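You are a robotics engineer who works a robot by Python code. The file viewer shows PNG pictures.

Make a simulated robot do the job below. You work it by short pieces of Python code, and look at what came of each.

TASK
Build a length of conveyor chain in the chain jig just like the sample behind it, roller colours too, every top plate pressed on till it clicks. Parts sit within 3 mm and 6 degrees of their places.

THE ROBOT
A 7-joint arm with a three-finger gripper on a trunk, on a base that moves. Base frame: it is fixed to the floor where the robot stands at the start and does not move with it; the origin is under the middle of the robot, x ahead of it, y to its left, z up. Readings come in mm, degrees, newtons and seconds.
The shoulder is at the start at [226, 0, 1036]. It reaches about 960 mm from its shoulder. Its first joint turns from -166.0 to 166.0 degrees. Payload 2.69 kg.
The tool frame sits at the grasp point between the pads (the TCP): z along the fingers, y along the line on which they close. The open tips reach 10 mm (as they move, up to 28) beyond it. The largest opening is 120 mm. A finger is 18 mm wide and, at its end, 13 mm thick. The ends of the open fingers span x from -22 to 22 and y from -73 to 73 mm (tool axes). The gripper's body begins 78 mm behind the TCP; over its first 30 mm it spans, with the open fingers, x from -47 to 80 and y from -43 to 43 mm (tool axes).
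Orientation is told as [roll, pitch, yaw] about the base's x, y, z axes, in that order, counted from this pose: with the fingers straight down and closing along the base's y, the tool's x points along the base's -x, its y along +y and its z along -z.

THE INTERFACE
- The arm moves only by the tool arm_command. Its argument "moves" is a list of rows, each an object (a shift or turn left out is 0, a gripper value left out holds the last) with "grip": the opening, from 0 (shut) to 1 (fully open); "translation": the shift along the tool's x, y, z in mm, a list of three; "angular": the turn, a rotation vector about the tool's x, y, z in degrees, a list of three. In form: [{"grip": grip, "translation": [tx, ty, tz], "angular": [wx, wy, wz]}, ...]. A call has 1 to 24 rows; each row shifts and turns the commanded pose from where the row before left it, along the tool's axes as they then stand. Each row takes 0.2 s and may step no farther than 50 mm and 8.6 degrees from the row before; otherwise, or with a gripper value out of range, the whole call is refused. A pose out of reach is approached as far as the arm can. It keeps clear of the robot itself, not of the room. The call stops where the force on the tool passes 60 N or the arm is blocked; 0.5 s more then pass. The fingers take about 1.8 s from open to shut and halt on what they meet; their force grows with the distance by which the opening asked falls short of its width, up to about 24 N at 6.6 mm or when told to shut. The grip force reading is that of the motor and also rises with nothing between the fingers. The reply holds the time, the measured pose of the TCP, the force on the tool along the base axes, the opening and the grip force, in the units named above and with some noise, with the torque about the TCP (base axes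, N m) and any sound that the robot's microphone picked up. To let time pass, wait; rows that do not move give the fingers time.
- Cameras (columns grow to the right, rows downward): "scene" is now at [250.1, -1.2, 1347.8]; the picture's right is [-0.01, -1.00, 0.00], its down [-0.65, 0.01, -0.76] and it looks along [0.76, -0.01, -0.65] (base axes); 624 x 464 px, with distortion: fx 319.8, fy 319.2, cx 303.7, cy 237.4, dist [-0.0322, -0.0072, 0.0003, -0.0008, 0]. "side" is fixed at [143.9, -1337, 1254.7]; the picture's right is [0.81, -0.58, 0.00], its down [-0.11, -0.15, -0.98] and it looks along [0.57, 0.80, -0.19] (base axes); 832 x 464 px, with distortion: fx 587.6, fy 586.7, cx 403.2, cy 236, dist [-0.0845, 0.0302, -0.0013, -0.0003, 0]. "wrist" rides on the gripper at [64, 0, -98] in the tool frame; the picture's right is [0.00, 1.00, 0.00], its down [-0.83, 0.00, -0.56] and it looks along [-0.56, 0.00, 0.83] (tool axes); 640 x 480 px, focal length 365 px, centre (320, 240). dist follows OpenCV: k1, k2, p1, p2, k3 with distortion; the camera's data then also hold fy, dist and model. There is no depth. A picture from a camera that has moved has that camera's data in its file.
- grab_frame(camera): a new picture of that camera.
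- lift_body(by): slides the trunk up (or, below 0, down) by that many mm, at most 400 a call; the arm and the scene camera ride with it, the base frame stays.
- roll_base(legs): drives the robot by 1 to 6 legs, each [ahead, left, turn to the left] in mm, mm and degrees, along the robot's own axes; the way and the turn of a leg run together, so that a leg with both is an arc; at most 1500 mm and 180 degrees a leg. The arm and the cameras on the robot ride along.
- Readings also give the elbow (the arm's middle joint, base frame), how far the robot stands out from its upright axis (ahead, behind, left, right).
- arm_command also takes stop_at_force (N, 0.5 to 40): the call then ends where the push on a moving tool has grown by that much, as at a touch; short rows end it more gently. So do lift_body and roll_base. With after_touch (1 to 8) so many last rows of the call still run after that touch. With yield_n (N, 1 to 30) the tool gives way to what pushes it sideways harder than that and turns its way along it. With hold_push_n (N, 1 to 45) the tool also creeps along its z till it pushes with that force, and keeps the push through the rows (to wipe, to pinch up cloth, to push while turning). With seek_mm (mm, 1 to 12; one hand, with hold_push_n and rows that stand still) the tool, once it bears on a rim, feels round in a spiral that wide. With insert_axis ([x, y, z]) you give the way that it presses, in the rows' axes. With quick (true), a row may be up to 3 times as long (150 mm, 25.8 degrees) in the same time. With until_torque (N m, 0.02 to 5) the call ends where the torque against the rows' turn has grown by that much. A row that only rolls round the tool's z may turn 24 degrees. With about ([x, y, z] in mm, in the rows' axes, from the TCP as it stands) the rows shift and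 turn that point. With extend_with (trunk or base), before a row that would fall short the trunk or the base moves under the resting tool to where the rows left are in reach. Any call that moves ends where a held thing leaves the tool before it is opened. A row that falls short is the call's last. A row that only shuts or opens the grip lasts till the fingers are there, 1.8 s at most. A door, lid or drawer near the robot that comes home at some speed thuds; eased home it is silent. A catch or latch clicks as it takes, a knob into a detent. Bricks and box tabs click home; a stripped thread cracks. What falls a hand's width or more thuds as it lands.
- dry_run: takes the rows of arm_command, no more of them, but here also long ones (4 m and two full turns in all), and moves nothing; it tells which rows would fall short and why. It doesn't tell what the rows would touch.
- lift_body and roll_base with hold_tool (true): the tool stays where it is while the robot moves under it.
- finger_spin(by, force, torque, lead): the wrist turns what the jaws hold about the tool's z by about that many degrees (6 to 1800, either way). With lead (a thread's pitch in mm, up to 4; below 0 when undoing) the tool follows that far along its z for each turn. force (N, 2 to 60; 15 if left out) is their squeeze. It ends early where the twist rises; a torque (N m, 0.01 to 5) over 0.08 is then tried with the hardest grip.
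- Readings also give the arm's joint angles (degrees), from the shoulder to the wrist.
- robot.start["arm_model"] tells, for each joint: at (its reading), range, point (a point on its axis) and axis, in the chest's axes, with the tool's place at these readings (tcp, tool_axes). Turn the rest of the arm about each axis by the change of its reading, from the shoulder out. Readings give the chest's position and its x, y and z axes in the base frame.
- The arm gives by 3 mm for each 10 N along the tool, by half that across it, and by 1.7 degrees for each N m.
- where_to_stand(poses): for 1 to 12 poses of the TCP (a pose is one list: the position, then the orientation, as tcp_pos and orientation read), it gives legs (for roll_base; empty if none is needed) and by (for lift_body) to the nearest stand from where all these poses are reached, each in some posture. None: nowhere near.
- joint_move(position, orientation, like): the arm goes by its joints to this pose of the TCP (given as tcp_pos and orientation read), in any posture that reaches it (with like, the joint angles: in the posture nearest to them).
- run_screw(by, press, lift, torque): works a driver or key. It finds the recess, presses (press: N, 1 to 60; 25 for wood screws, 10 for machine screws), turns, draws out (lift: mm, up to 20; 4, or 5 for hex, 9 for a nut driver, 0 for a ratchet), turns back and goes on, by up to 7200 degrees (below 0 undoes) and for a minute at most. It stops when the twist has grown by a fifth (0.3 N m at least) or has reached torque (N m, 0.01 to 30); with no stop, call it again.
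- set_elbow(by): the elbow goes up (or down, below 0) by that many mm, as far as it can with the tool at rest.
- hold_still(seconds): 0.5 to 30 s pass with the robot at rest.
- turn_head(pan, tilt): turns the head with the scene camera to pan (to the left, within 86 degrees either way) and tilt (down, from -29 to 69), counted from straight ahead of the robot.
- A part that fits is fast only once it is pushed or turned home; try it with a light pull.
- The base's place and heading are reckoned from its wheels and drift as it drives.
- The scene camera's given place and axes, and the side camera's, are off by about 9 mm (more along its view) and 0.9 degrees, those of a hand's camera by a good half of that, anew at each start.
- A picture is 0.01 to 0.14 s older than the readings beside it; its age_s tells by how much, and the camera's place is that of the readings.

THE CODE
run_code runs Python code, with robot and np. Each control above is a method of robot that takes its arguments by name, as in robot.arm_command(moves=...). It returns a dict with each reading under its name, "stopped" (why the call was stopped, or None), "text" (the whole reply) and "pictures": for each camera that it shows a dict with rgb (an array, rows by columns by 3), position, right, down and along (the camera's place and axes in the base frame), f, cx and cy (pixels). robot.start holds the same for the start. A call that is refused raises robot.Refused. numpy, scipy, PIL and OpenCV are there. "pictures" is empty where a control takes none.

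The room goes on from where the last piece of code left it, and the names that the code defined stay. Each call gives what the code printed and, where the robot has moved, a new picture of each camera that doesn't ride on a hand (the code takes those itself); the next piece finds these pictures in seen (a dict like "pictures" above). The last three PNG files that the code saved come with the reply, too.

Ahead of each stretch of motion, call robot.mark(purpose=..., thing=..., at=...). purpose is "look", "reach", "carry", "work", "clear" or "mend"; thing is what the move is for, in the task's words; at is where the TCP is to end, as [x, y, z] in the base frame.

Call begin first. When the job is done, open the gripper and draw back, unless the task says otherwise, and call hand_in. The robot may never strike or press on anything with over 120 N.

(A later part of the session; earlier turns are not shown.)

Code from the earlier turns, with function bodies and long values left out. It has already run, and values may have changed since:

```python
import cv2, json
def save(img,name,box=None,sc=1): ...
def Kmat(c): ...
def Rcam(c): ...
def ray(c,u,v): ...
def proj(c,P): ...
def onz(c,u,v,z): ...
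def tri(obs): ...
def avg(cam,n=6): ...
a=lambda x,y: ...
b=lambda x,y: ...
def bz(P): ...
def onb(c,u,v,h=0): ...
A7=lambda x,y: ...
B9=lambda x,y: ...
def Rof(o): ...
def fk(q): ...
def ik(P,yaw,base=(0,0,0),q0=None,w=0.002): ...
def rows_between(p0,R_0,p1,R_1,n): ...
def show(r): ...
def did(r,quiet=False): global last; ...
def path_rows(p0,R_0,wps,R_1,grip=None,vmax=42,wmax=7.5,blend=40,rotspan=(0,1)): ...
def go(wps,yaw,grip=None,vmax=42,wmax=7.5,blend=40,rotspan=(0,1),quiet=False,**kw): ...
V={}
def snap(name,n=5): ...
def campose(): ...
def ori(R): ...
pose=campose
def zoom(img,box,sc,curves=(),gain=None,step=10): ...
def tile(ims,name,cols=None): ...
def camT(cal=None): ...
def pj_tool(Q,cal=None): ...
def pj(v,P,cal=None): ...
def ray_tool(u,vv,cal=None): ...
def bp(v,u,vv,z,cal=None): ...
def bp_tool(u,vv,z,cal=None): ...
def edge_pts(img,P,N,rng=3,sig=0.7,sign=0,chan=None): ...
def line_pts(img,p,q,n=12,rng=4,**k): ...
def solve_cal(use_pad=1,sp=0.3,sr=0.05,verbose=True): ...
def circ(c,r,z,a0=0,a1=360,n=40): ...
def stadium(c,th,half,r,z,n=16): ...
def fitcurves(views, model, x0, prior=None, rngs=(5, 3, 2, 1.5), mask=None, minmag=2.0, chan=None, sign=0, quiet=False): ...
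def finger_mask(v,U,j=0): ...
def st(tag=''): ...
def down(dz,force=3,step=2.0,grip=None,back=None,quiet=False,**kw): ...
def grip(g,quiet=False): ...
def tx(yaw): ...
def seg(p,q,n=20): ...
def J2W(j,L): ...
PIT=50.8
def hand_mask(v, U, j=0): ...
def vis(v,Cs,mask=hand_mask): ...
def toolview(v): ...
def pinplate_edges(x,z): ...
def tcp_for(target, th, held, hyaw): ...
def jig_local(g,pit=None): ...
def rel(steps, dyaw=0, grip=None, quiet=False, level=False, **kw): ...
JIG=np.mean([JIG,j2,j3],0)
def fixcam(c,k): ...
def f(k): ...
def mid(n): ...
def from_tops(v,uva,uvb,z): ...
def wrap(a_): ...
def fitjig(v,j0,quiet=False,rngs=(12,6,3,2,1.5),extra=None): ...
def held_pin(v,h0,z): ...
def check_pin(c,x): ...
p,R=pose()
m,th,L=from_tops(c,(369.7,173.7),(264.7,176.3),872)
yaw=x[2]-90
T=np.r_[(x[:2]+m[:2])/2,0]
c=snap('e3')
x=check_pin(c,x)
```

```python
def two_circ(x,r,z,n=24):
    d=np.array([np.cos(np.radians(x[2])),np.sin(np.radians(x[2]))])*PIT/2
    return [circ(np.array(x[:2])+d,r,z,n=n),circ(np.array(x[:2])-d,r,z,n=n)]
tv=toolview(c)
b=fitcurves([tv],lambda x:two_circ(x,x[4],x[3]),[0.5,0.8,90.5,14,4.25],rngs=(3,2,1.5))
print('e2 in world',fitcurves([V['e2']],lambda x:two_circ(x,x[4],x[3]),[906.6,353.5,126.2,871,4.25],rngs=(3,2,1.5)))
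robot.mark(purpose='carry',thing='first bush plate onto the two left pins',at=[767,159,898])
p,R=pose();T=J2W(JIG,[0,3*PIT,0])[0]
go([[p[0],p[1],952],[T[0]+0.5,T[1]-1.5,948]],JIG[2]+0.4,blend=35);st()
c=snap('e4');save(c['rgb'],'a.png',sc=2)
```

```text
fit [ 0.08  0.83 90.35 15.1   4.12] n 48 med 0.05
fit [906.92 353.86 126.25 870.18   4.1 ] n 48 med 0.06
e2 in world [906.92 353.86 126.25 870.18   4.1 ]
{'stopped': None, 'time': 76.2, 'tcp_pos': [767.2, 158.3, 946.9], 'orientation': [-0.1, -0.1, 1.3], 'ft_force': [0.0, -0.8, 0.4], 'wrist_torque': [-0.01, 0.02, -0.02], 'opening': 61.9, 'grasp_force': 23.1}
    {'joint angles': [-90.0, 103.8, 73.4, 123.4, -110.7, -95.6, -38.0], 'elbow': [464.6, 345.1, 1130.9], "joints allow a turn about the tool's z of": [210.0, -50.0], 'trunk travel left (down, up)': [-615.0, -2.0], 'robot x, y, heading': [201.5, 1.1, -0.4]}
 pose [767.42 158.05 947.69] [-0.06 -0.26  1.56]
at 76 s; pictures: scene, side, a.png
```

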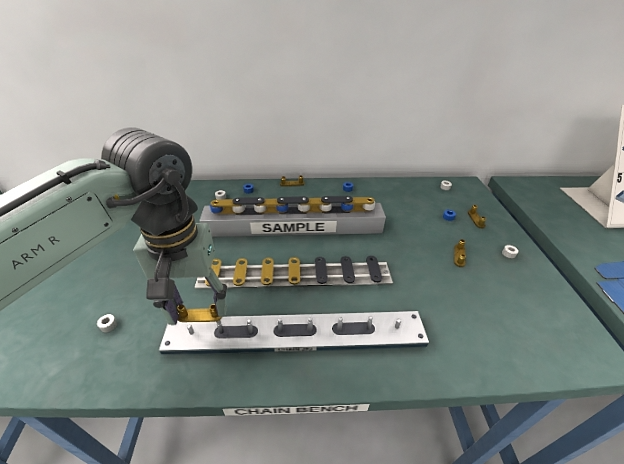

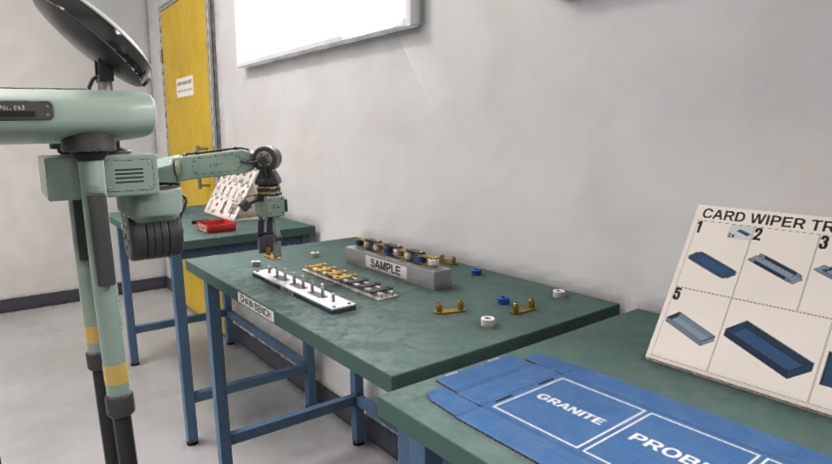

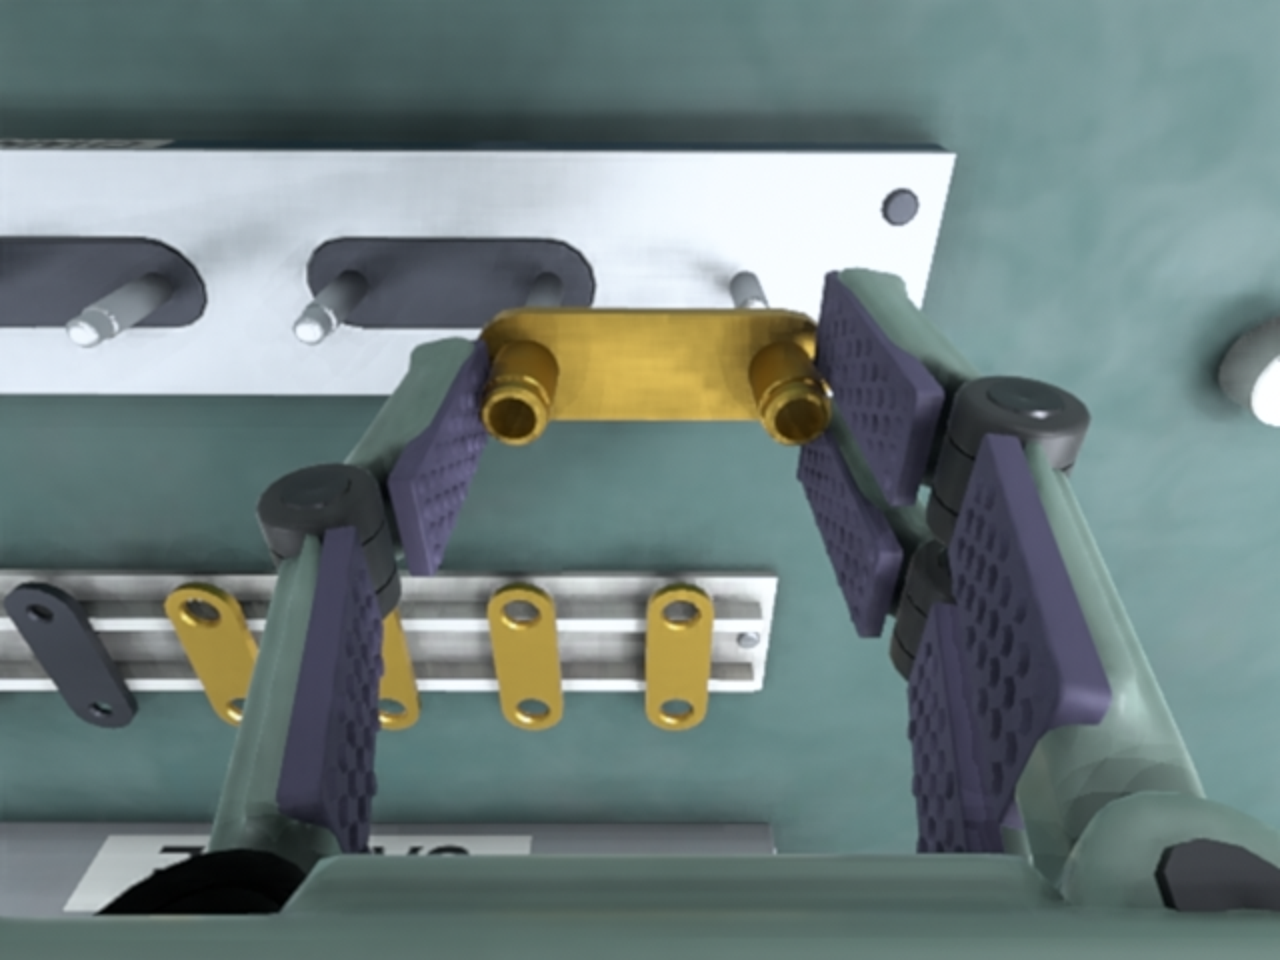

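```python
def W2J(j,P):
    t=np.radians(j[2]);R=np.array([[np.cos(t),-np.sin(t),0],[np.sin(t),np.cos(t),0],[0,0,1]]);return (np.atleast_2d(P)-[j[0],j[1],j[3]])@R
c['held']=[np.r_[stadium([0,1],90,25.4,12.5,36),stadium([0,1],90,25.4,6,15)]]
j=fitjig(c,JIG)
tv=toolview(c)
b=fitcurves([tv],lambda x:two_circ(x,4.12,x[3]),b[:4],rngs=(3,2,1.5))
hp=fitcurves([tv],lambda x:[stadium(x[:2],x[2],25.0,11.55,x[3],24)],np.r_[b[:3],b[3]+20],mask=hand_mask,rngs=(2,1.5),prior=[2,0.3,2,0.3])
def tri_j(obs):
    A=np.zeros((3,3));bb=np.zeros(3)
    for v,jj,uv in obs:
        p0=W2J(jj,bp(v,*uv,900))[0];p1=W2J(jj,bp(v,*uv,850))[0];r=(p1-p0)/np.linalg.norm(p1-p0);M=np.eye(3)-np.outer(r,r);A+=M;bb+=M@p0
    return np.linalg.solve(A,bb)
jd3=fitjig(V['d3'],JIG,True);jc3=fitjig(V['c3'],JIG,True);jb1=fitjig(V['b1'],JIG,True);jb2=fitjig(V['b2'],JIG,True)
print('pin +76',tri_j([(c,j,(154.3,165.5)),(V['d3'],jd3,(509,165))]))
for z in(30,31,32): print(z,W2J(j,bp(c,154.3,165.5,j[3]+z)),W2J(j,bp(c,41,167,j[3]+z)),W2J(jd3,bp(V['d3'],123,165.5,jd3[3]+z)))
print('end pin L base',W2J(jc3,bp(V['c3'],491,138.5,jc3[3])),'top',[W2J(jc3,bp(V['c3'],510,153,jc3[3]+z)) for z in(15,18)])
print('end pin R base',W2J(jb2,bp(V['b2'],141.5,159,jb2[3])),'top',[W2J(jb2,bp(V['b2'],121,176.5,jb2[3]+z)) for z in(15,18)])
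def pins_curves(j):
    return [J2W(j,circ([0,(k-3.5)*PIT],3.9,0)) for k in range(8)]+[J2W(j,circ([0,(k-3.5)*PIT],2.3,31)) for k in range(1,7)]
tile([zoom(c['rgb'],(20,100,440,240),3.4,[(pj(c,C),'red') for C in pins_curves(j)]+[(pj_tool(C),'lime') for C in two_circ(b,4.12,b[3])],step=20)],'a.png')
```

```text
fit [772.1    5.62   1.38 860.33] n 149 med 0.12
fit [-0.05  0.8  90.36 15.28] n 48 med 0.14
fit [ 0.11  0.85 90.35 35.24] n 57 med 0.12
pin +76 [ 0.13 76.1  30.73]
30 [[ 0.51 75.74 30.  ]] [[ 1.36 24.17 30.  ]] [[ -0.53 -77.38  30.  ]]
31 [[ 0.09 76.22 31.  ]] [[ 0.93 24.98 31.  ]] [[ -0.94 -76.81  31.  ]]
32 [[-0.34 76.7  32.  ]] [[ 0.5 25.8 32. ]] [[ -1.35 -76.25  32.  ]]
end pin L base [[  0.61 178.26   0.  ]] top [array([[  1.73, 180.55,  15.  ]]), array([[  0.56, 178.94,  18.  ]])]
end pin R base [[   0.29 -177.95    0.  ]] top [array([[   1.41, -180.08,   15.  ]]), array([[   0.06, -178.35,   18.  ]])]
at 76 s; pictures: a.png
```

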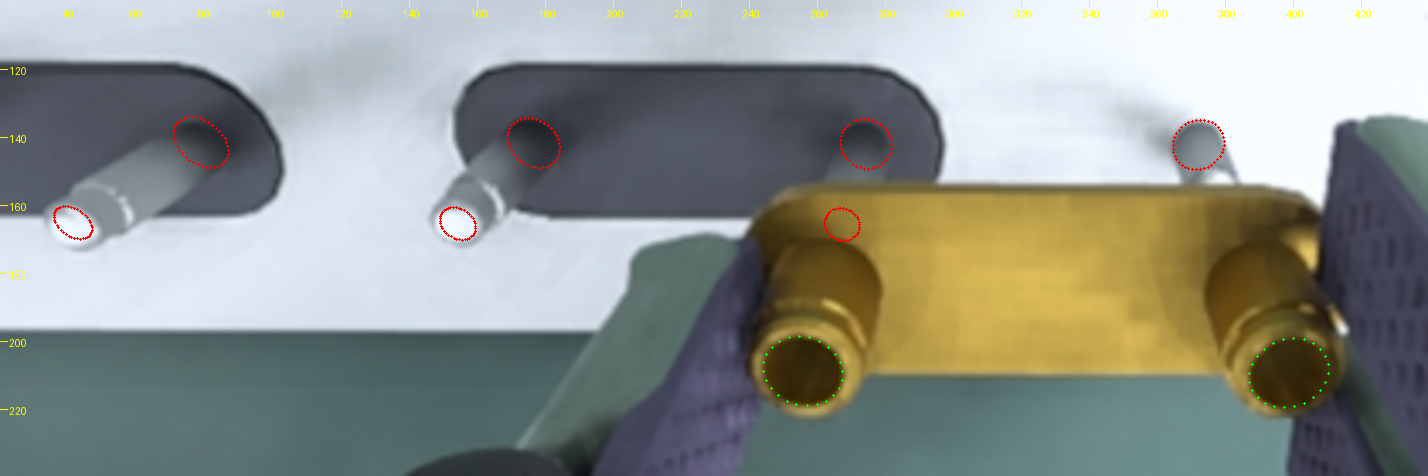

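```python
def err_to(v,j,local,held,hyaw,th=90):
    tgt=J2W(j,local)[0];cur=v['pt']+v['Rt']@np.array(held);dy=(j[2]+th+hyaw-180-ori(v['Rt'])[2]+90)%180-90
    print('  target-held',tgt-cur,'dyaw',round(dy,2),'tilt',ori(v['Rt'])[:2]);return tgt-cur,dy
HB=[(b[0]+hp[0])/2,b[1],b[3]+23]   # underside of the bush plate in the tool frame
T,yaw=tcp_for(J2W(j,[0,3*PIT,35])[0],j[2]+90,HB,b[2])
go([T],yaw,vmax=10);st()
c2=snap('e5');c2['held']=c['held'];j2=fitjig(c2,j)
d,dy=err_to(c2,j2,[0,3*PIT,0],HB,b[2])
assert np.hypot(*d[:2])<2.5
n=int((-d[2]+3)/2.5)+1
r=rel([[d[0],d[1],-0.5],[0,0,-1]]+[[0,0,-2.5]]*n,dyaw=dy if abs(dy)>0.3 else 0,stop_at_force=6);st()
c3=snap('e6');c3['held']=c['held'];j3=fitjig(c3,j2);err_to(c3,j3,[0,3*PIT,0],HB,b[2])
save(c3['rgb'],'a.png',(100,60,560,300),3)
```

```text
{'stopped': None, 'time': 77.0, 'tcp_pos': [768.3, 157.1, 932.9], 'orientation': [-0.3, 0.4, 1.3], 'ft_force': [0.9, -0.4, -0.7], 'wrist_torque': [0.01, 0.03, 0.02], 'opening': 61.9, 'grasp_force': 23.1}
    {'joint angles': [-89.5, 102.9, 75.2, 123.8, -109.4, -95.0, -38.5], 'elbow': [464.9, 342.5, 1127.4], "joints allow a turn about the tool's z of": [210.0, -60.0], 'trunk travel left (down, up)': [-615.0, -2.0], 'robot x, y, heading': [201.5, 1.1, -0.4]}
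 pose [768.92 157.62 933.9 ] [-0.18  0.45  1.57]
fit [771.9    6.37   1.34 860.41] n 139 med 0.1
  target-held [ -0.22   0.43 -35.21] dyaw 0.12 tilt [-0.18  0.45]
{'stopped': "stopped in row 11: the force on the tool changed by as much as was asked; the commanded pose now lies on the row's line, as far along as the tool got", 'time': 79.6, 'tcp_pos': [767.5, 156.8, 919.3], 'orientation': [0.0, 0.2, 1.2], 'ft_force': [0.2, -0.3, -0.5], 'wrist_torque': [0.04, -0.02, 0.02], 'opening': 61.9, 'grasp_force': 23.3}
    {'joint angles': [-89.7, 101.6, 76.7, 125.0, -107.3, -94.1, -38.8], 'elbow': [463.5, 347.4, 1116.1], "joints allow a turn about the tool's z of": [210.0, -80.0], 'trunk travel left (down, up)': [-615.0, -2.0], 'robot x, y, heading': [201.5, 1.1, -0.4], 'stopped in row 11': "the force on the tool changed by as much as was asked; the commanded pose now lies on the row's line, as far along as the tool got"}
 pose [767.05 157.13 920.18] [0.01 0.01 1.54]
fit [771.55   5.28   1.41 861.36] n 118 med 0.09
  target-held [  0.82  -0.3  -20.54] dyaw 0.22 tilt [0.01 0.01]
at 80 s; pictures: scene, side, a.png
```

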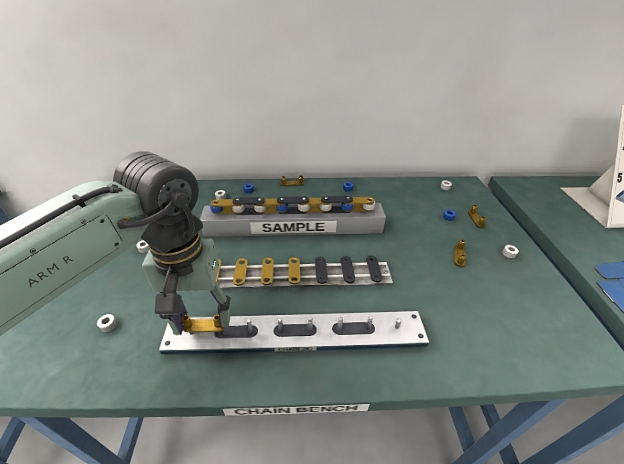

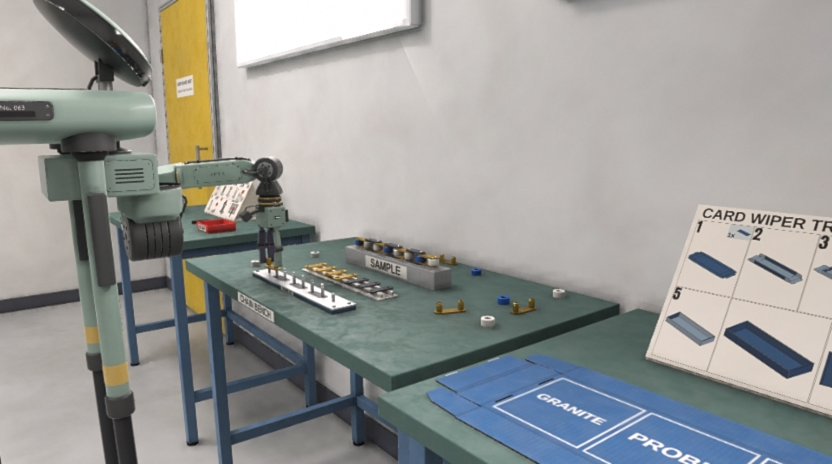

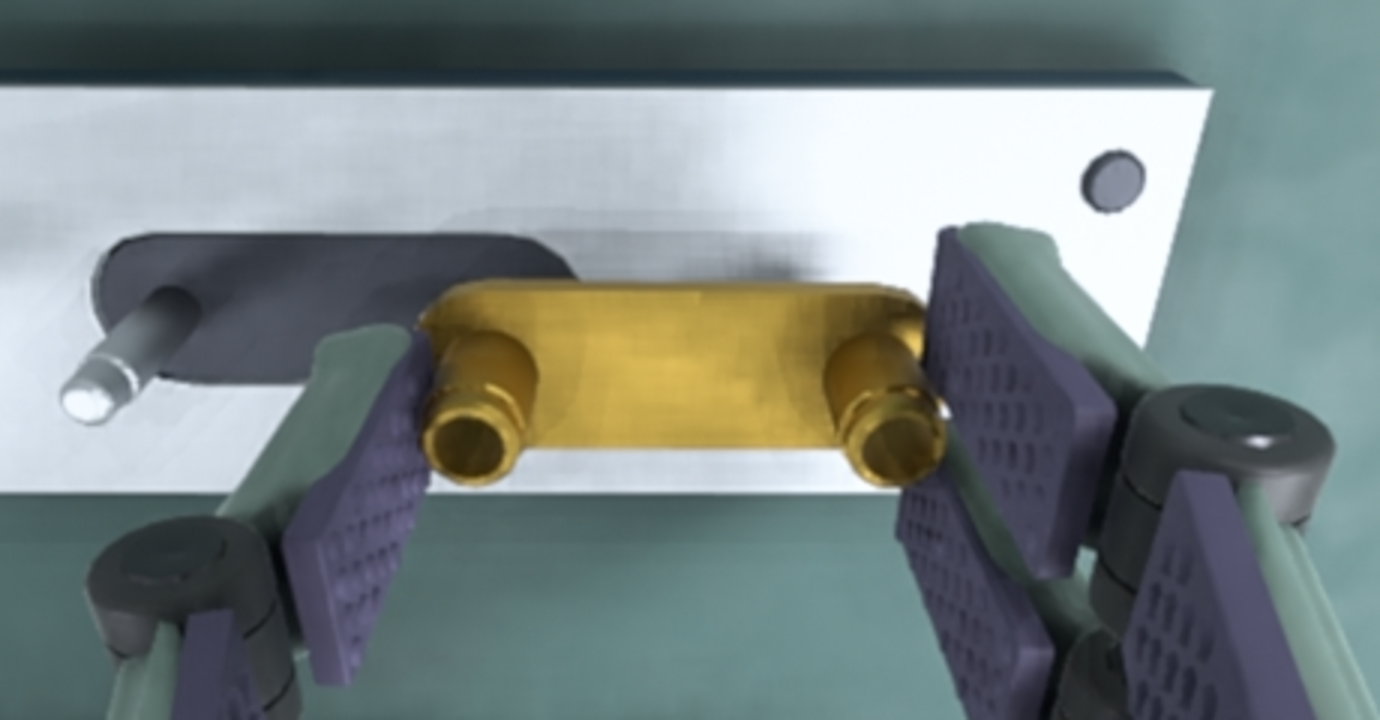

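```python
r=rel([[1.0,-0.1,0],[0,0,-0.5]]+[[0,0,-2]]*12,stop_at_force=8);st()
c3=snap('e7');c3['held']=c['held'];j3=fitjig(c3,j2);err_to(c3,j3,[0,3*PIT,0],HB,b[2])
save(c3['rgb'],'a.png',(100,60,560,300),3)
```

```text
{'stopped': "stopped in row 14: the force on the tool changed by as much as was asked; the commanded pose now lies on the row's line, as far along as the tool got", 'time': 83.1, 'tcp_pos': [767.4, 156.9, 898.8], 'orientation': [0.0, 0.3, 1.5], 'ft_force': [0.2, 0.0, -0.5], 'wrist_torque': [-0.01, 0.0, 0.02], 'opening': 61.9, 'grasp_force': 22.9}
    {'joint angles': [-89.4, 100.1, 78.9, 125.7, -104.9, -93.3, -39.5], 'elbow': [464.2, 352.5, 1108.6], "joints allow a turn about the tool's z of": [210.0, -100.0], 'trunk travel left (down, up)': [-615.0, -2.0], 'robot x, y, heading': [201.5, 1.1, -0.4], 'stopped in row 14': "the force on the tool changed by as much as was asked; the commanded pose now lies on the row's line, as far along as the tool got"}
 pose [768.36 159.02 900.71] [0.09 0.35 1.86]
fit [772.01   7.33   1.38 860.35] n 115 med 0.09
  target-held [ 0.27 -0.18 -2.08] dyaw -0.13 tilt [0.09 0.35]
at 83 s; pictures: scene, side, a.png
```

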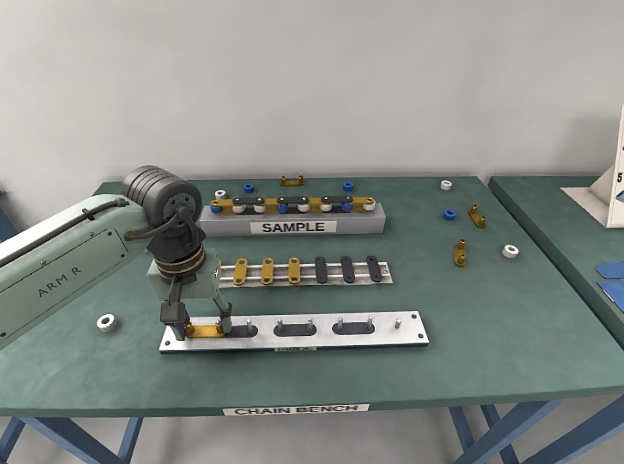

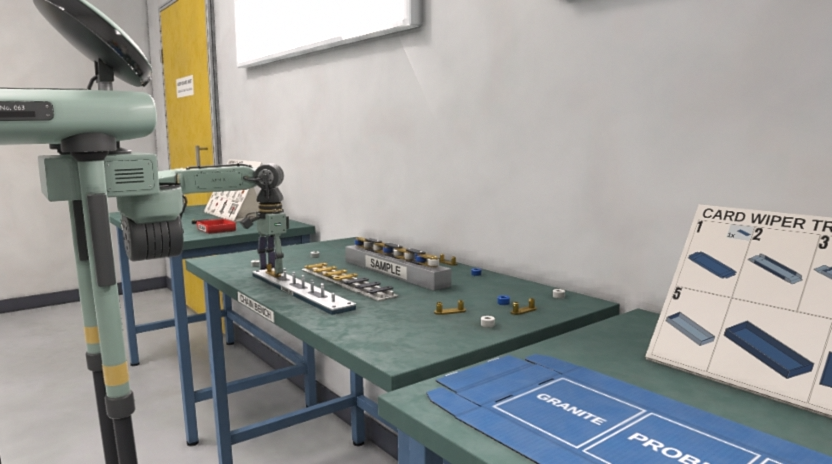

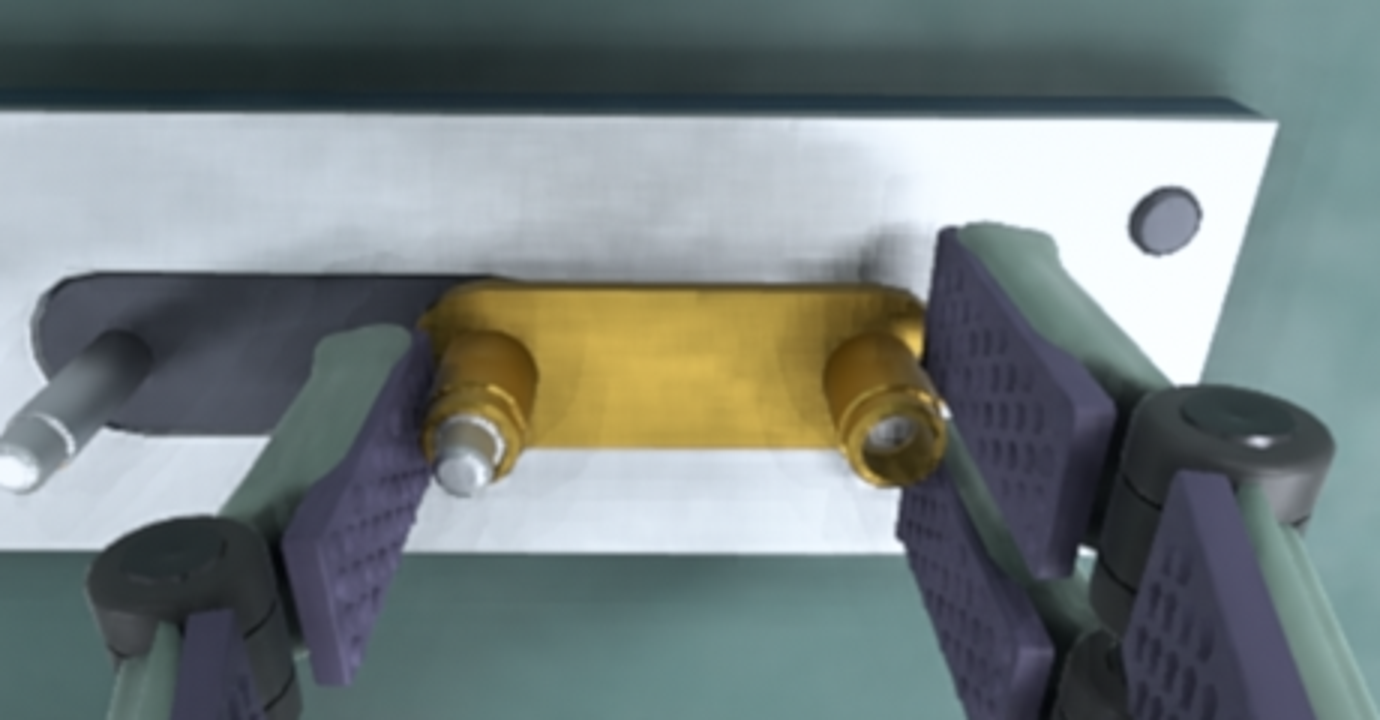

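```python
robot.mark(purpose='clear',thing='first bush plate',at=[768,159,950])
grip(76/120,True)
c=snap('e8');jj=fitjig(c,j3,True);bb=fitcurves([c],lambda x:two_circ(x,4.12,x[3])[:1],np.r_[J2W(jj,[0,3*PIT,0])[0,:2],jj[2]+90,jj[3]+23.5],prior=[0.3,0.3,0.1,3],rngs=(3,2));print('bush top above jig',bb[3]-jj[3])
save(c['rgb'],'b.png',(100,60,560,300),2)
robot.mark(purpose='reach',thing='second bush plate (right)',at=[970,-361,885])
p,R=pose()
go([[p[0],p[1],958],[968,-361,935]],69.8,grip=78/120,blend=25,rotspan=(0.1,1));st()
c=snap('f1');save(c['rgb'],'a.png',sc=2)
```

```text
fit [767.34 158.    91.45 883.68] n 23 med 0.17
bush top above jig 24.274653738512598
{'stopped': None, 'time': 87.5, 'tcp_pos': [963.2, -364.4, 934.6], 'orientation': [0.2, -0.5, 69.3], 'ft_force': [-1.0, 0.2, -0.1], 'wrist_torque': [-0.02, 0.01, 0.0], 'opening': 77.9, 'grasp_force': 0.1}
    {'joint angles': [3.9, 105.9, 94.9, 58.7, -105.8, -94.5, -132.1], 'elbow': [768.0, -61.2, 1133.6], "joints allow a turn about the tool's z of": [300.0, -40.0], 'trunk travel left (down, up)': [-615.0, -2.0], 'robot x, y, heading': [201.5, 1.1, -0.4]}
 pose [ 963.   -361.89  932.99] [ 0.11 -0.52 69.64]
at 87 s; pictures: scene, side, b.png, a.png
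```

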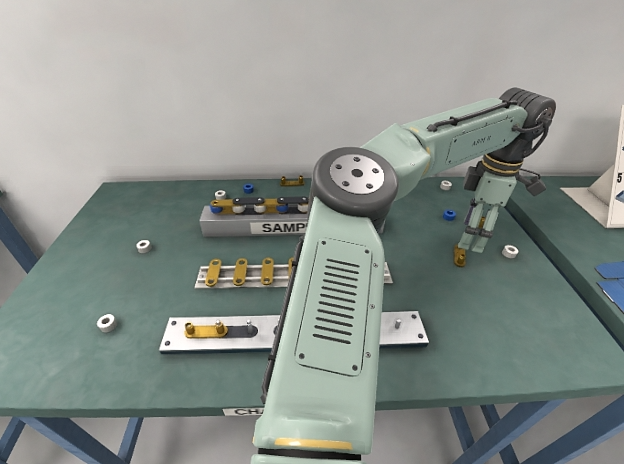

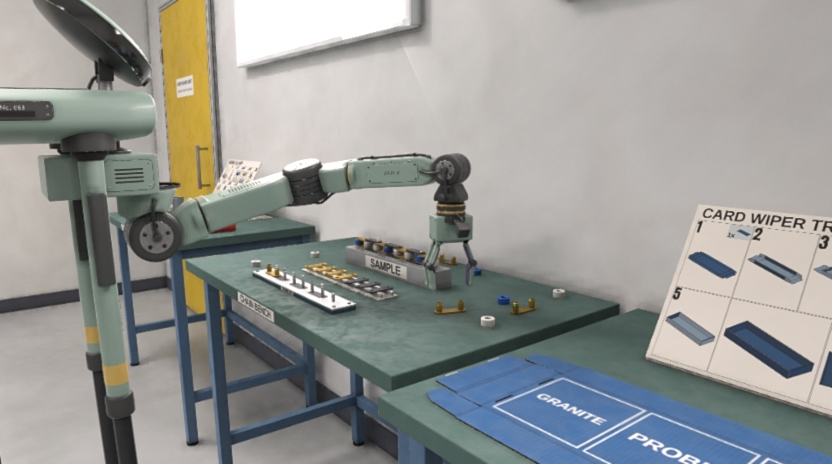

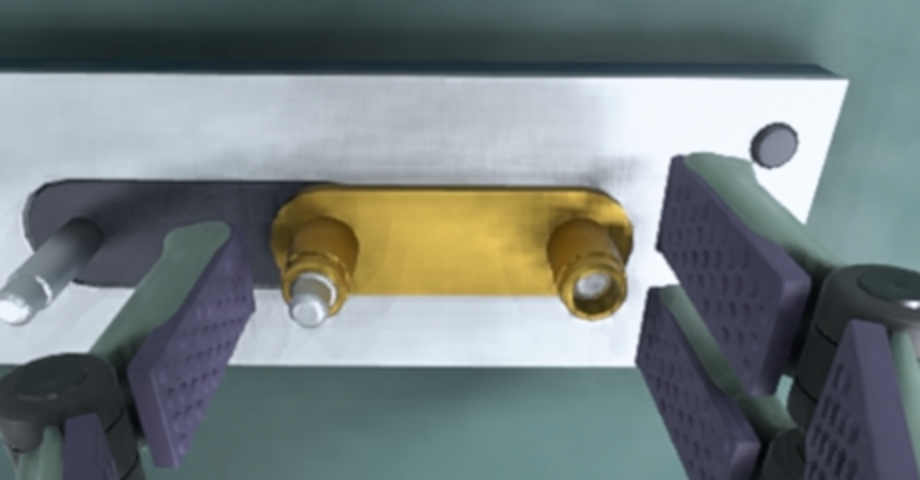

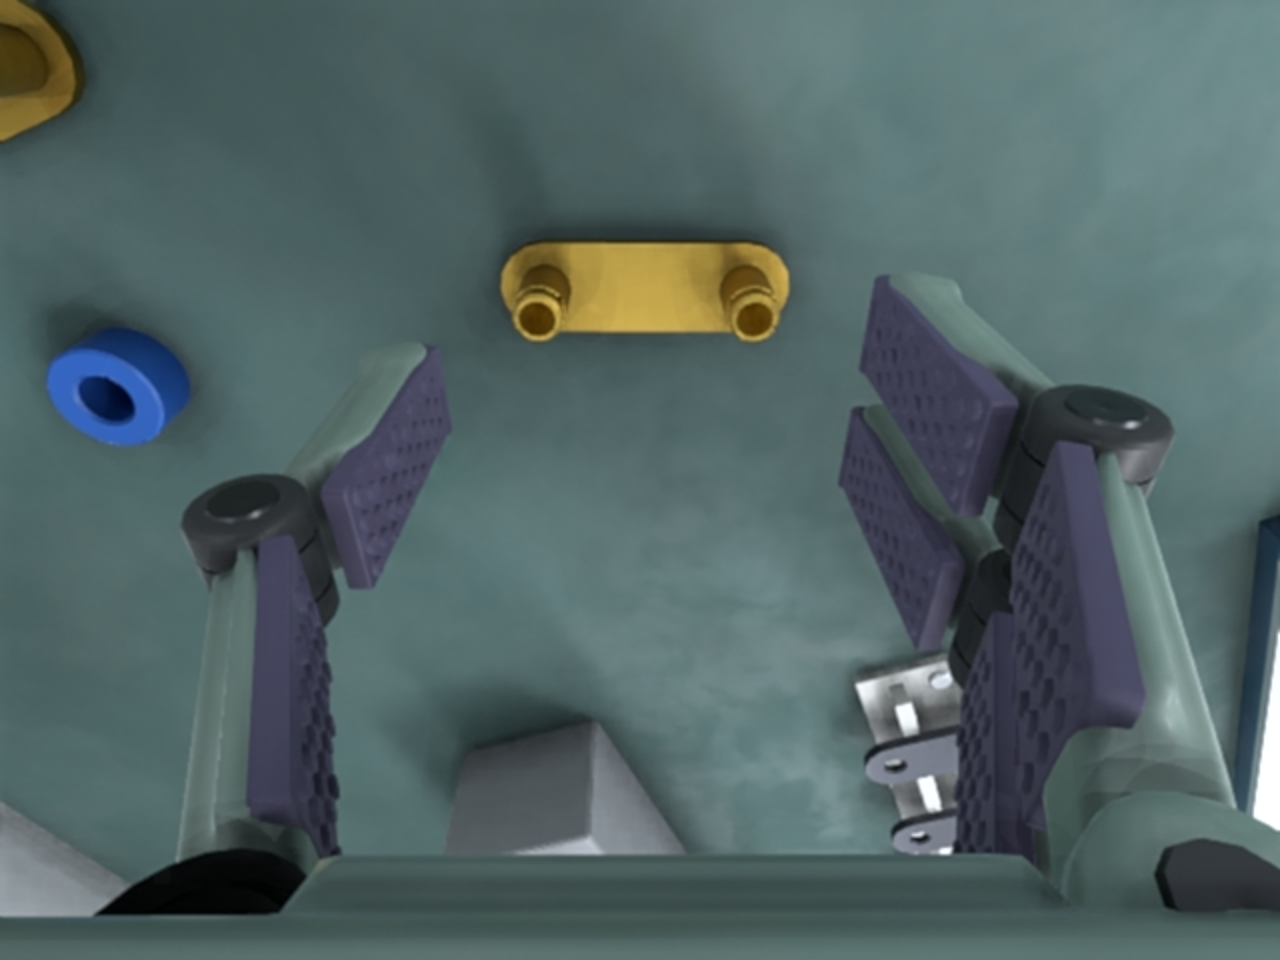

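```python
def pick_bush(c,uva,uvb,tag):
    m,th,L=from_tops(c,uva,uvb,870)
    x=fitcurves([c],lambda x:two_circ(x,4.12,x[3]),[m[0],m[1],th,870],rngs=(3,2,1.5))
    x2=fitcurves([c],lambda x:[stadium(x[:2],x[2],25.0,11.55,x[3])],[x[0],x[1],x[2],x[3]-20],mask=hand_mask,rngs=(3,2,1.5))
    cy=ori(c['Rt'])[2];yaw=cy+((x2[2]-90-cy+90)%180-90);T=(x[:2]+x2[:2])/2
    go([[T[0],T[1],912],[T[0],T[1],888.5]],yaw,vmax=25,blend=10,quiet=True);st()
    v=snap(tag)
    x=fitcurves([v],lambda x:two_circ(x,4.12,x[3]),x,rngs=(6,4,2,1.5))
    e=v['Rt'].T@(np.r_[x[:2],x[3]]-v['pt']);dy=(x[2]-90-ori(v['Rt'])[2]+90)%180-90;print('in tool',e,dy)
    tile([zoom(v['rgb'],(170,100,480,280),3,vis(v,two_circ(x,4.12,x[3])))],'b.png')
    assert np.abs(e[:2]).max()<4 and abs(dy)<3 and 12<e[2]<23
    r=did(robot.arm_command(moves=[{'translation':[e[0],e[1]-0.8,e[2]-15],'angular':[0,0,-dy if abs(dy)>0.4 else 0],'grip':72/120},{'grip':55.5/120}]))
    assert 59<r['opening']<65
    v=snap(tag+'g');b=fitcurves([toolview(v)],lambda x:two_circ(x,4.12,x[3]),[0,0.8,90,15],rngs=(5,3,2,1.5))
    tile([zoom(v['rgb'],(170,100,480,280),3,[pj_tool(C) for C in two_circ(b,4.12,b[3])])],'c.png')
    return b
print('blR',bp(c,53,199,862.5))
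b=pick_bush(c,(377,160),(269,159.7),'f2')
```

```text
blR [1103.07 -386.78  862.5 ]
fit [ 963.83 -360.78  159.42  868.89] n 48 med 0.05
fit [ 963.68 -361.31  159.44  850.29] n 58 med 0.08
 pose [ 964.58 -361.99  889.79] [-0.1   0.01 69.58]
fit [ 963.32 -361.59  159.3   869.93] n 48 med 0.06
in tool [ 0.06  1.36 19.86] -0.28530429188785433
{'stopped': None, 'time': 90.3, 'tcp_pos': [963.8, -362.9, 884.5], 'orientation': [-0.3, 0.4, 69.3], 'ft_force': [0.1, 0.0, 0.5], 'wrist_torque': [-0.03, 0.01, 0.02], 'opening': 62.0, 'grasp_force': 23.5}
    {'joint angles': [2.1, 101.6, 95.4, 62.3, -102.8, -90.3, -133.6], 'elbow': [776.7, -52.1, 1103.7], "joints allow a turn about the tool's z of": [300.0, -40.0], 'trunk travel left (down, up)': [-615.0, -2.0], 'robot x, y, heading': [201.5, 1.1, -0.4]}
fit [ 0.29  0.76 91.03 14.16] n 48 med 0.13
at 90 s; pictures: scene, side, b.png, c.png
```

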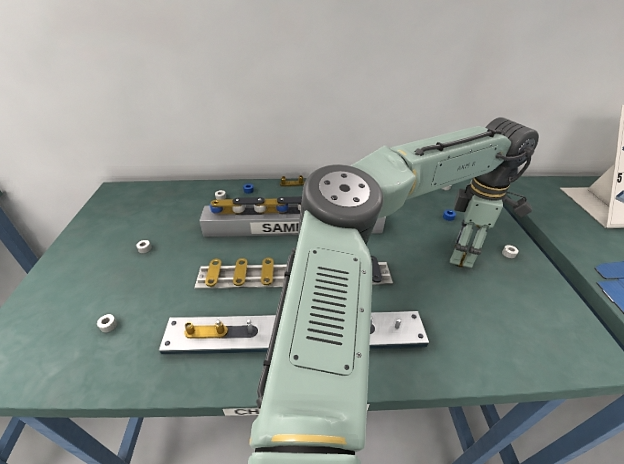

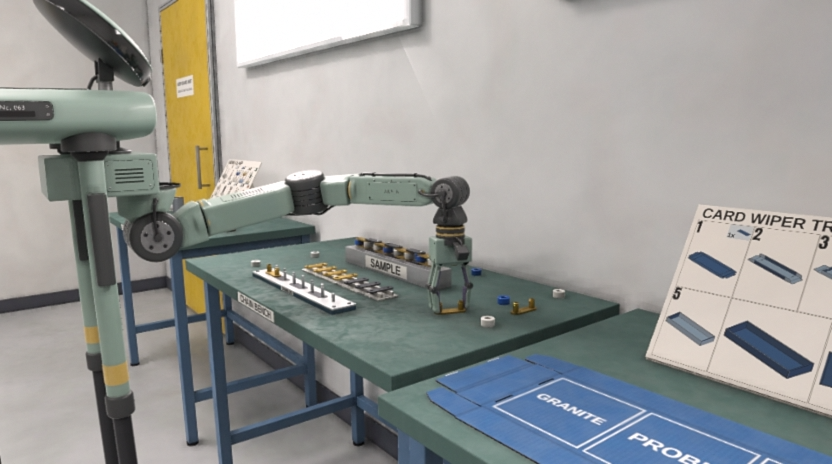

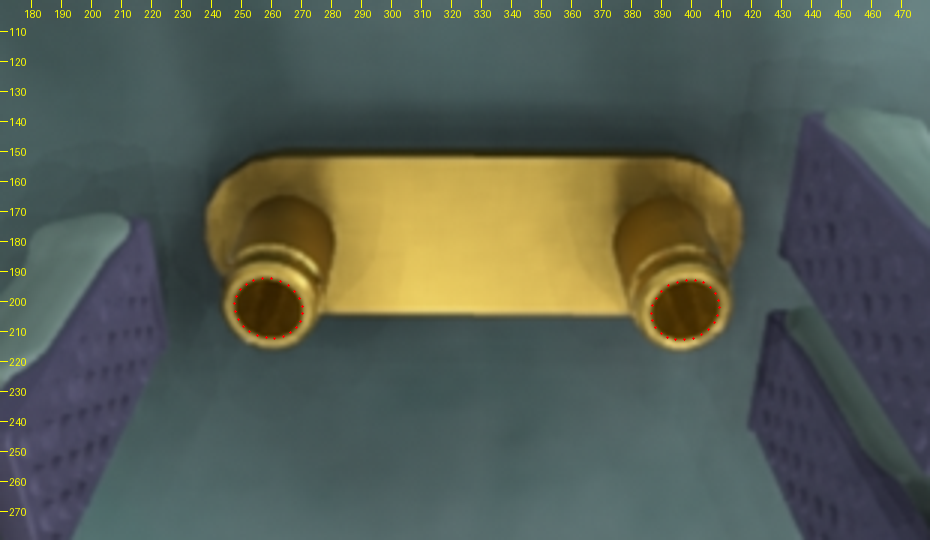

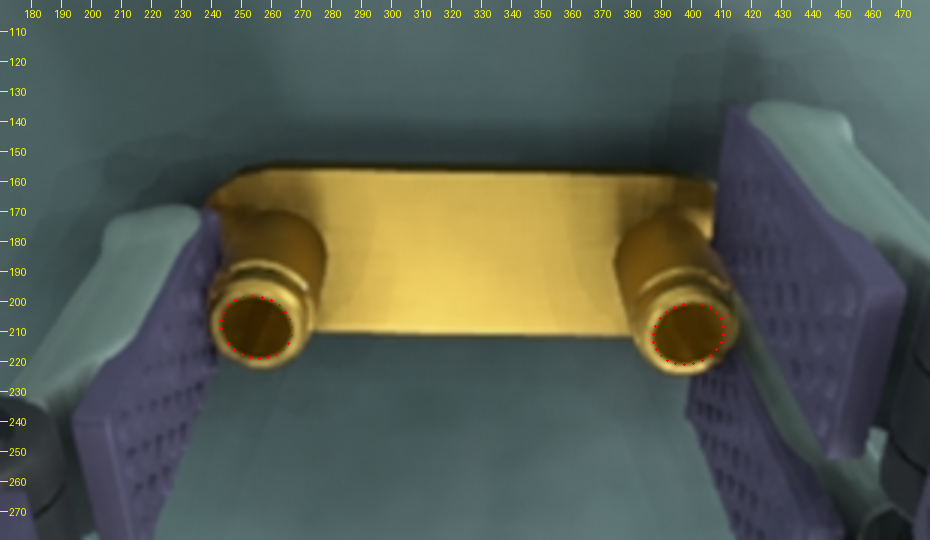

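```python
def not_brass(v,U,j=0):
    I=v['rgb'].astype(int);m=((I[...,0]-I[...,2])>35)
    m=cv2.dilate(m.astype(np.uint8),np.ones((9,9)))>0
    return ~m[np.clip(U[:,1].round().astype(int),0,479),np.clip(U[:,0].round().astype(int),0,639)]
def look_bush(tag,b,j,ly,lx=0.2):
    v=snap(tag);v['held']=[np.r_[stadium([0,1],90,25.4,12.5,36),stadium([0,1],90,25.4,6,15)]]
    j=fitjig(v,j,extra=not_brass)
    HB=[b[0]+0.08,b[1],b[3]+23]
    d,dy=err_to(v,j,[lx,ly,0],HB,b[2]);return v,j,d,dy,HB
def place_bush(b,ly,tag,end=False,lx=0.2):
    v=snap(tag+'h');b=fitcurves([toolview(v)],lambda x:two_circ(x,4.12,x[3]),b,rngs=(3,2,1.5))
    v,j,d,dy,HB=look_bush(tag+'0',b,JIG,ly,lx)
    assert np.hypot(*d[:2])<9
    T,yaw=tcp_for(J2W(j,[lx,ly,35])[0],j[2]+90,HB,b[2])
    go([T],yaw,vmax=10,quiet=True)
    v,j,d,dy,HB=look_bush(tag+'1',b,j,ly,lx)
    assert np.hypot(*d[:2])<3
    if end:
        dz=-d[2]-23.5;n=int(dz/2.5)+1
        r=rel([[d[0],d[1],-0.5],[0,0,-1]]+[[0,0,-(dz-1.5)/n]]*n,dyaw=dy if abs(dy)>0.3 else 0,stop_at_force=7)
        v,j,d,dy,HB=look_bush(tag+'2',b,j,ly,lx)
        if r['stopped']: return b,j,d
    n=int((-d[2]+4)/2.5)+1
    r=rel([[d[0],d[1],-0.5],[0,0,-1]]+[[0,0,-2.5]]*n,dyaw=dy if abs(dy)>0.3 else 0,stop_at_force=8)
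    v,j,d,dy,HB=look_bush(tag+'3',b,j,ly,lx)
    save(v['rgb'],'a.png',(100,60,560,300),3)
    return b,j,d
JIG=np.array([771.3,6.4,1.38,860.0])
robot.mark(purpose='carry',thing='second bush plate onto the two right pins',at=[775,-146,899])
p,R=pose();T=J2W(JIG,[0,-3*PIT,0])[0]
go([[p[0],p[1],952],[T[0]+0.5,T[1]-1,948]],JIG[2]+1.0,blend=35,rotspan=(0.15,1));st()
b,j,d=place_bush(b,-3*PIT,'f3',end=True)
```

```text
{'stopped': None, 'time': 93.5, 'tcp_pos': [777.5, -146.1, 948.3], 'orientation': [0.3, 0.1, 2.0], 'ft_force': [-0.5, 0.9, -0.7], 'wrist_torque': [0.01, -0.01, 0.02], 'opening': 62.0, 'grasp_force': 22.5}
    {'joint angles': [-41.8, 103.4, 73.4, 122.4, -110.4, -96.6, -86.0], 'elbow': [707.3, 204.7, 1132.4], "joints allow a turn about the tool's z of": [260.0, -90.0], 'trunk travel left (down, up)': [-615.0, -2.0], 'robot x, y, heading': [201.5, 1.1, -0.4]}
 pose [ 777.47 -146.26  948.39] [ 0.32 -0.08  2.14]
fit [ 0.25  0.76 91.12 14.21] n 47 med 0.14
fit [769.58   5.94   1.24 859.99] n 139 med 0.09
  target-held [ -4.08  -1.11 -51.19] dyaw 0.21 tilt [ 0.32 -0.08]
fit [769.64   6.39   1.27 860.15] n 117 med 0.08
  target-held [ -0.77  -1.03 -34.03] dyaw 0.21 tilt [-0.25  0.1 ]
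{'stopped': None, 'time': 96.2, 'tcp_pos': [772.9, -148.9, 921.8], 'orientation': [-0.2, 0.1, 1.9], 'ft_force': [0.3, 0.5, -1.4], 'wrist_torque': [0.01, 0.0, -0.03], 'opening': 62.0, 'grasp_force': 22.9}
    {'joint angles': [-42.2, 101.8, 76.4, 125.0, -107.6, -93.8, -87.1], 'elbow': [710.3, 209.1, 1121.1], "joints allow a turn about the tool's z of": [260.0, -90.0], 'trunk travel left (down, up)': [-615.0, -2.0], 'robot x, y, heading': [201.5, 1.1, -0.4]}
fit [770.33   6.72   1.22 859.02] n 95 med 0.11
  target-held [  1.08   0.86 -24.36] dyaw 0.23 tilt [-0.25  0.01]
{'stopped': "stopped in row 14: the force on the tool changed by as much as was asked; the commanded pose now lies on the row's line, as far along as the tool got", 'time': 99.4, 'tcp_pos': [773.5, -148.1, 898.7], 'orientation': [-0.3, 0.2, 2.2], 'ft_force': [-0.8, 0.8, -0.3], 'wrist_torque': [0.03, 0.01, -0.02], 'opening': 62.0, 'grasp_force': 23.2}
    {'joint angles': [-42.2, 100.0, 79.1, 125.9, -104.7, -92.6, -87.7], 'elbow': [713.2, 208.6, 1107.6], "joints allow a turn about the tool's z of": [260.0, -90.0], 'trunk travel left (down, up)': [-616.0, -3.0], 'robot x, y, heading': [201.5, 1.1, -0.4], 'stopped in row 14': "the force on the tool changed by as much as was asked; the commanded pose now lies on the row's line, as far along as the tool got"}
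fit [769.67   5.38   1.28 859.32] n 85 med 0.1
  target-held [ 0.39  0.32 -2.18] dyaw -0.11 tilt [-0.35  0.18]
at 99 s; pictures: scene, side, a.png
```

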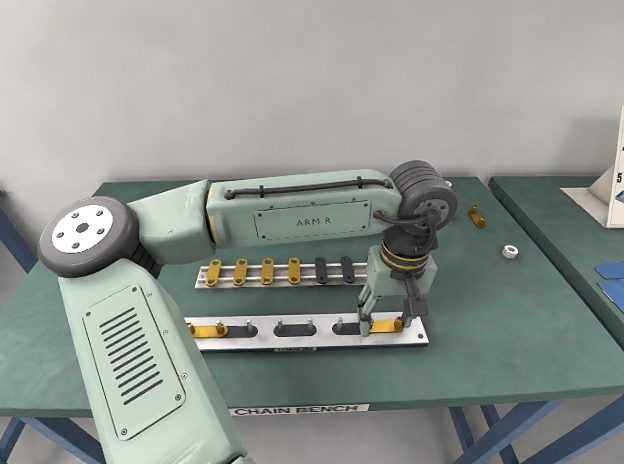

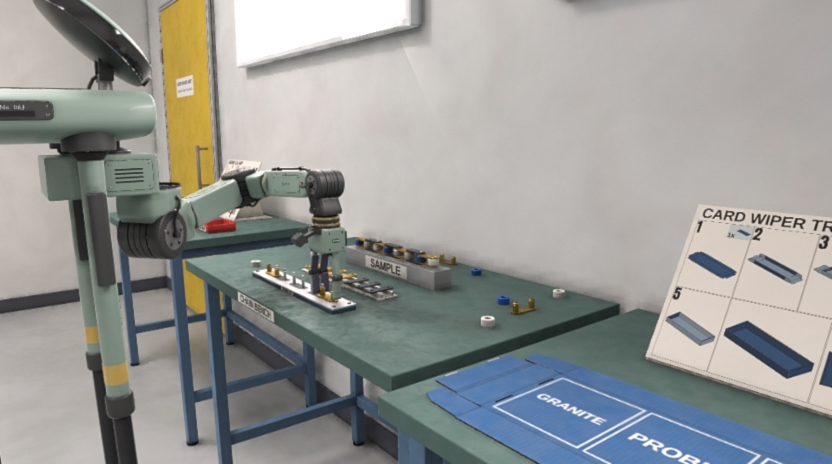

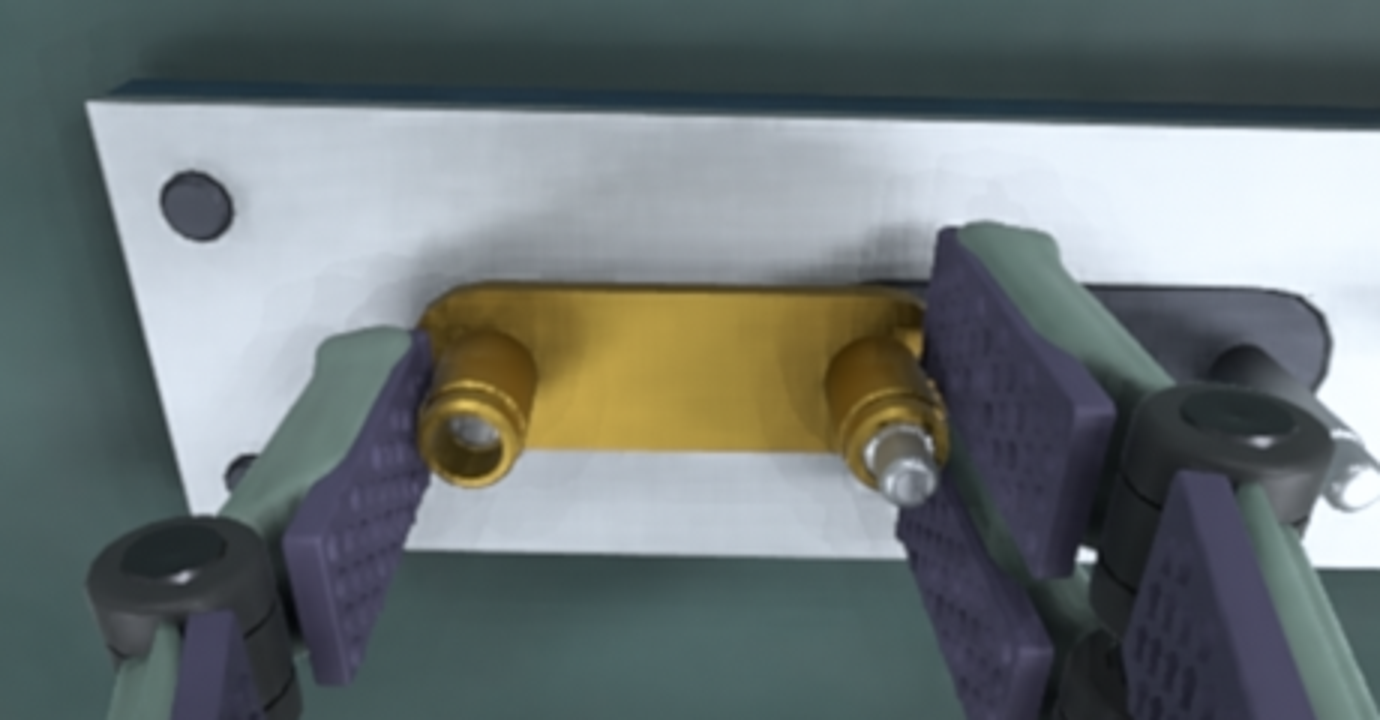

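```python
robot.mark(purpose='clear',thing='second bush plate',at=[774,-147,950])
grip(76/120,True)
robot.mark(purpose='reach',thing='third bush plate (back right)',at=[1104,-458,885])
p,R=pose()
go([[p[0],p[1],958],[903,-458,935]],-90,grip=78/120,blend=25,rotspan=(0.13,1))
did(robot.roll_base(legs=[[200,0,0]]));st()
c=snap('g1');save(c['rgb'],'a.png',sc=2)
```

```text
{'stopped': None, 'time': 104.5, 'tcp_pos': [901.9, -459.3, 933.0], 'orientation': [0.0, 0.1, -90.5], 'ft_force': [0.0, -0.2, 0.4], 'wrist_torque': [0.04, 0.0, -0.01], 'opening': 78.0, 'grasp_force': 0.1}
    {'joint angles': [16.2, 99.6, 84.3, 53.9, -94.6, -100.3, 19.2], 'elbow': [756.0, -136.5, 1103.2], "joints allow a turn about the tool's z of": [150.0, -190.0], 'trunk travel left (down, up)': [-616.0, -3.0], 'robot x, y, heading': [201.5, 1.1, -0.4]}
{'stopped': None, 'time': 106.3, 'tcp_pos': [1098.1, -459.0, 933.5], 'orientation': [0.0, 0.0, -90.4], 'ft_force': [0.8, 0.2, 0.2], 'wrist_torque': [0.01, 0.04, 0.02], 'opening': 78.0, 'grasp_force': 0.0}
    {'joint angles': [16.0, 99.6, 84.3, 54.1, -94.5, -100.2, 19.1], 'elbow': [951.6, -135.2, 1103.2], 'trunk travel left (down, up)': [-616.0, -2.0], 'robot x, y, heading': [394.5, -2.0, -0.5]}
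 pose [1100.13 -458.91  932.17] [ -0.11  -0.06 -90.07]
at 106 s; pictures: scene, side, a.png
```

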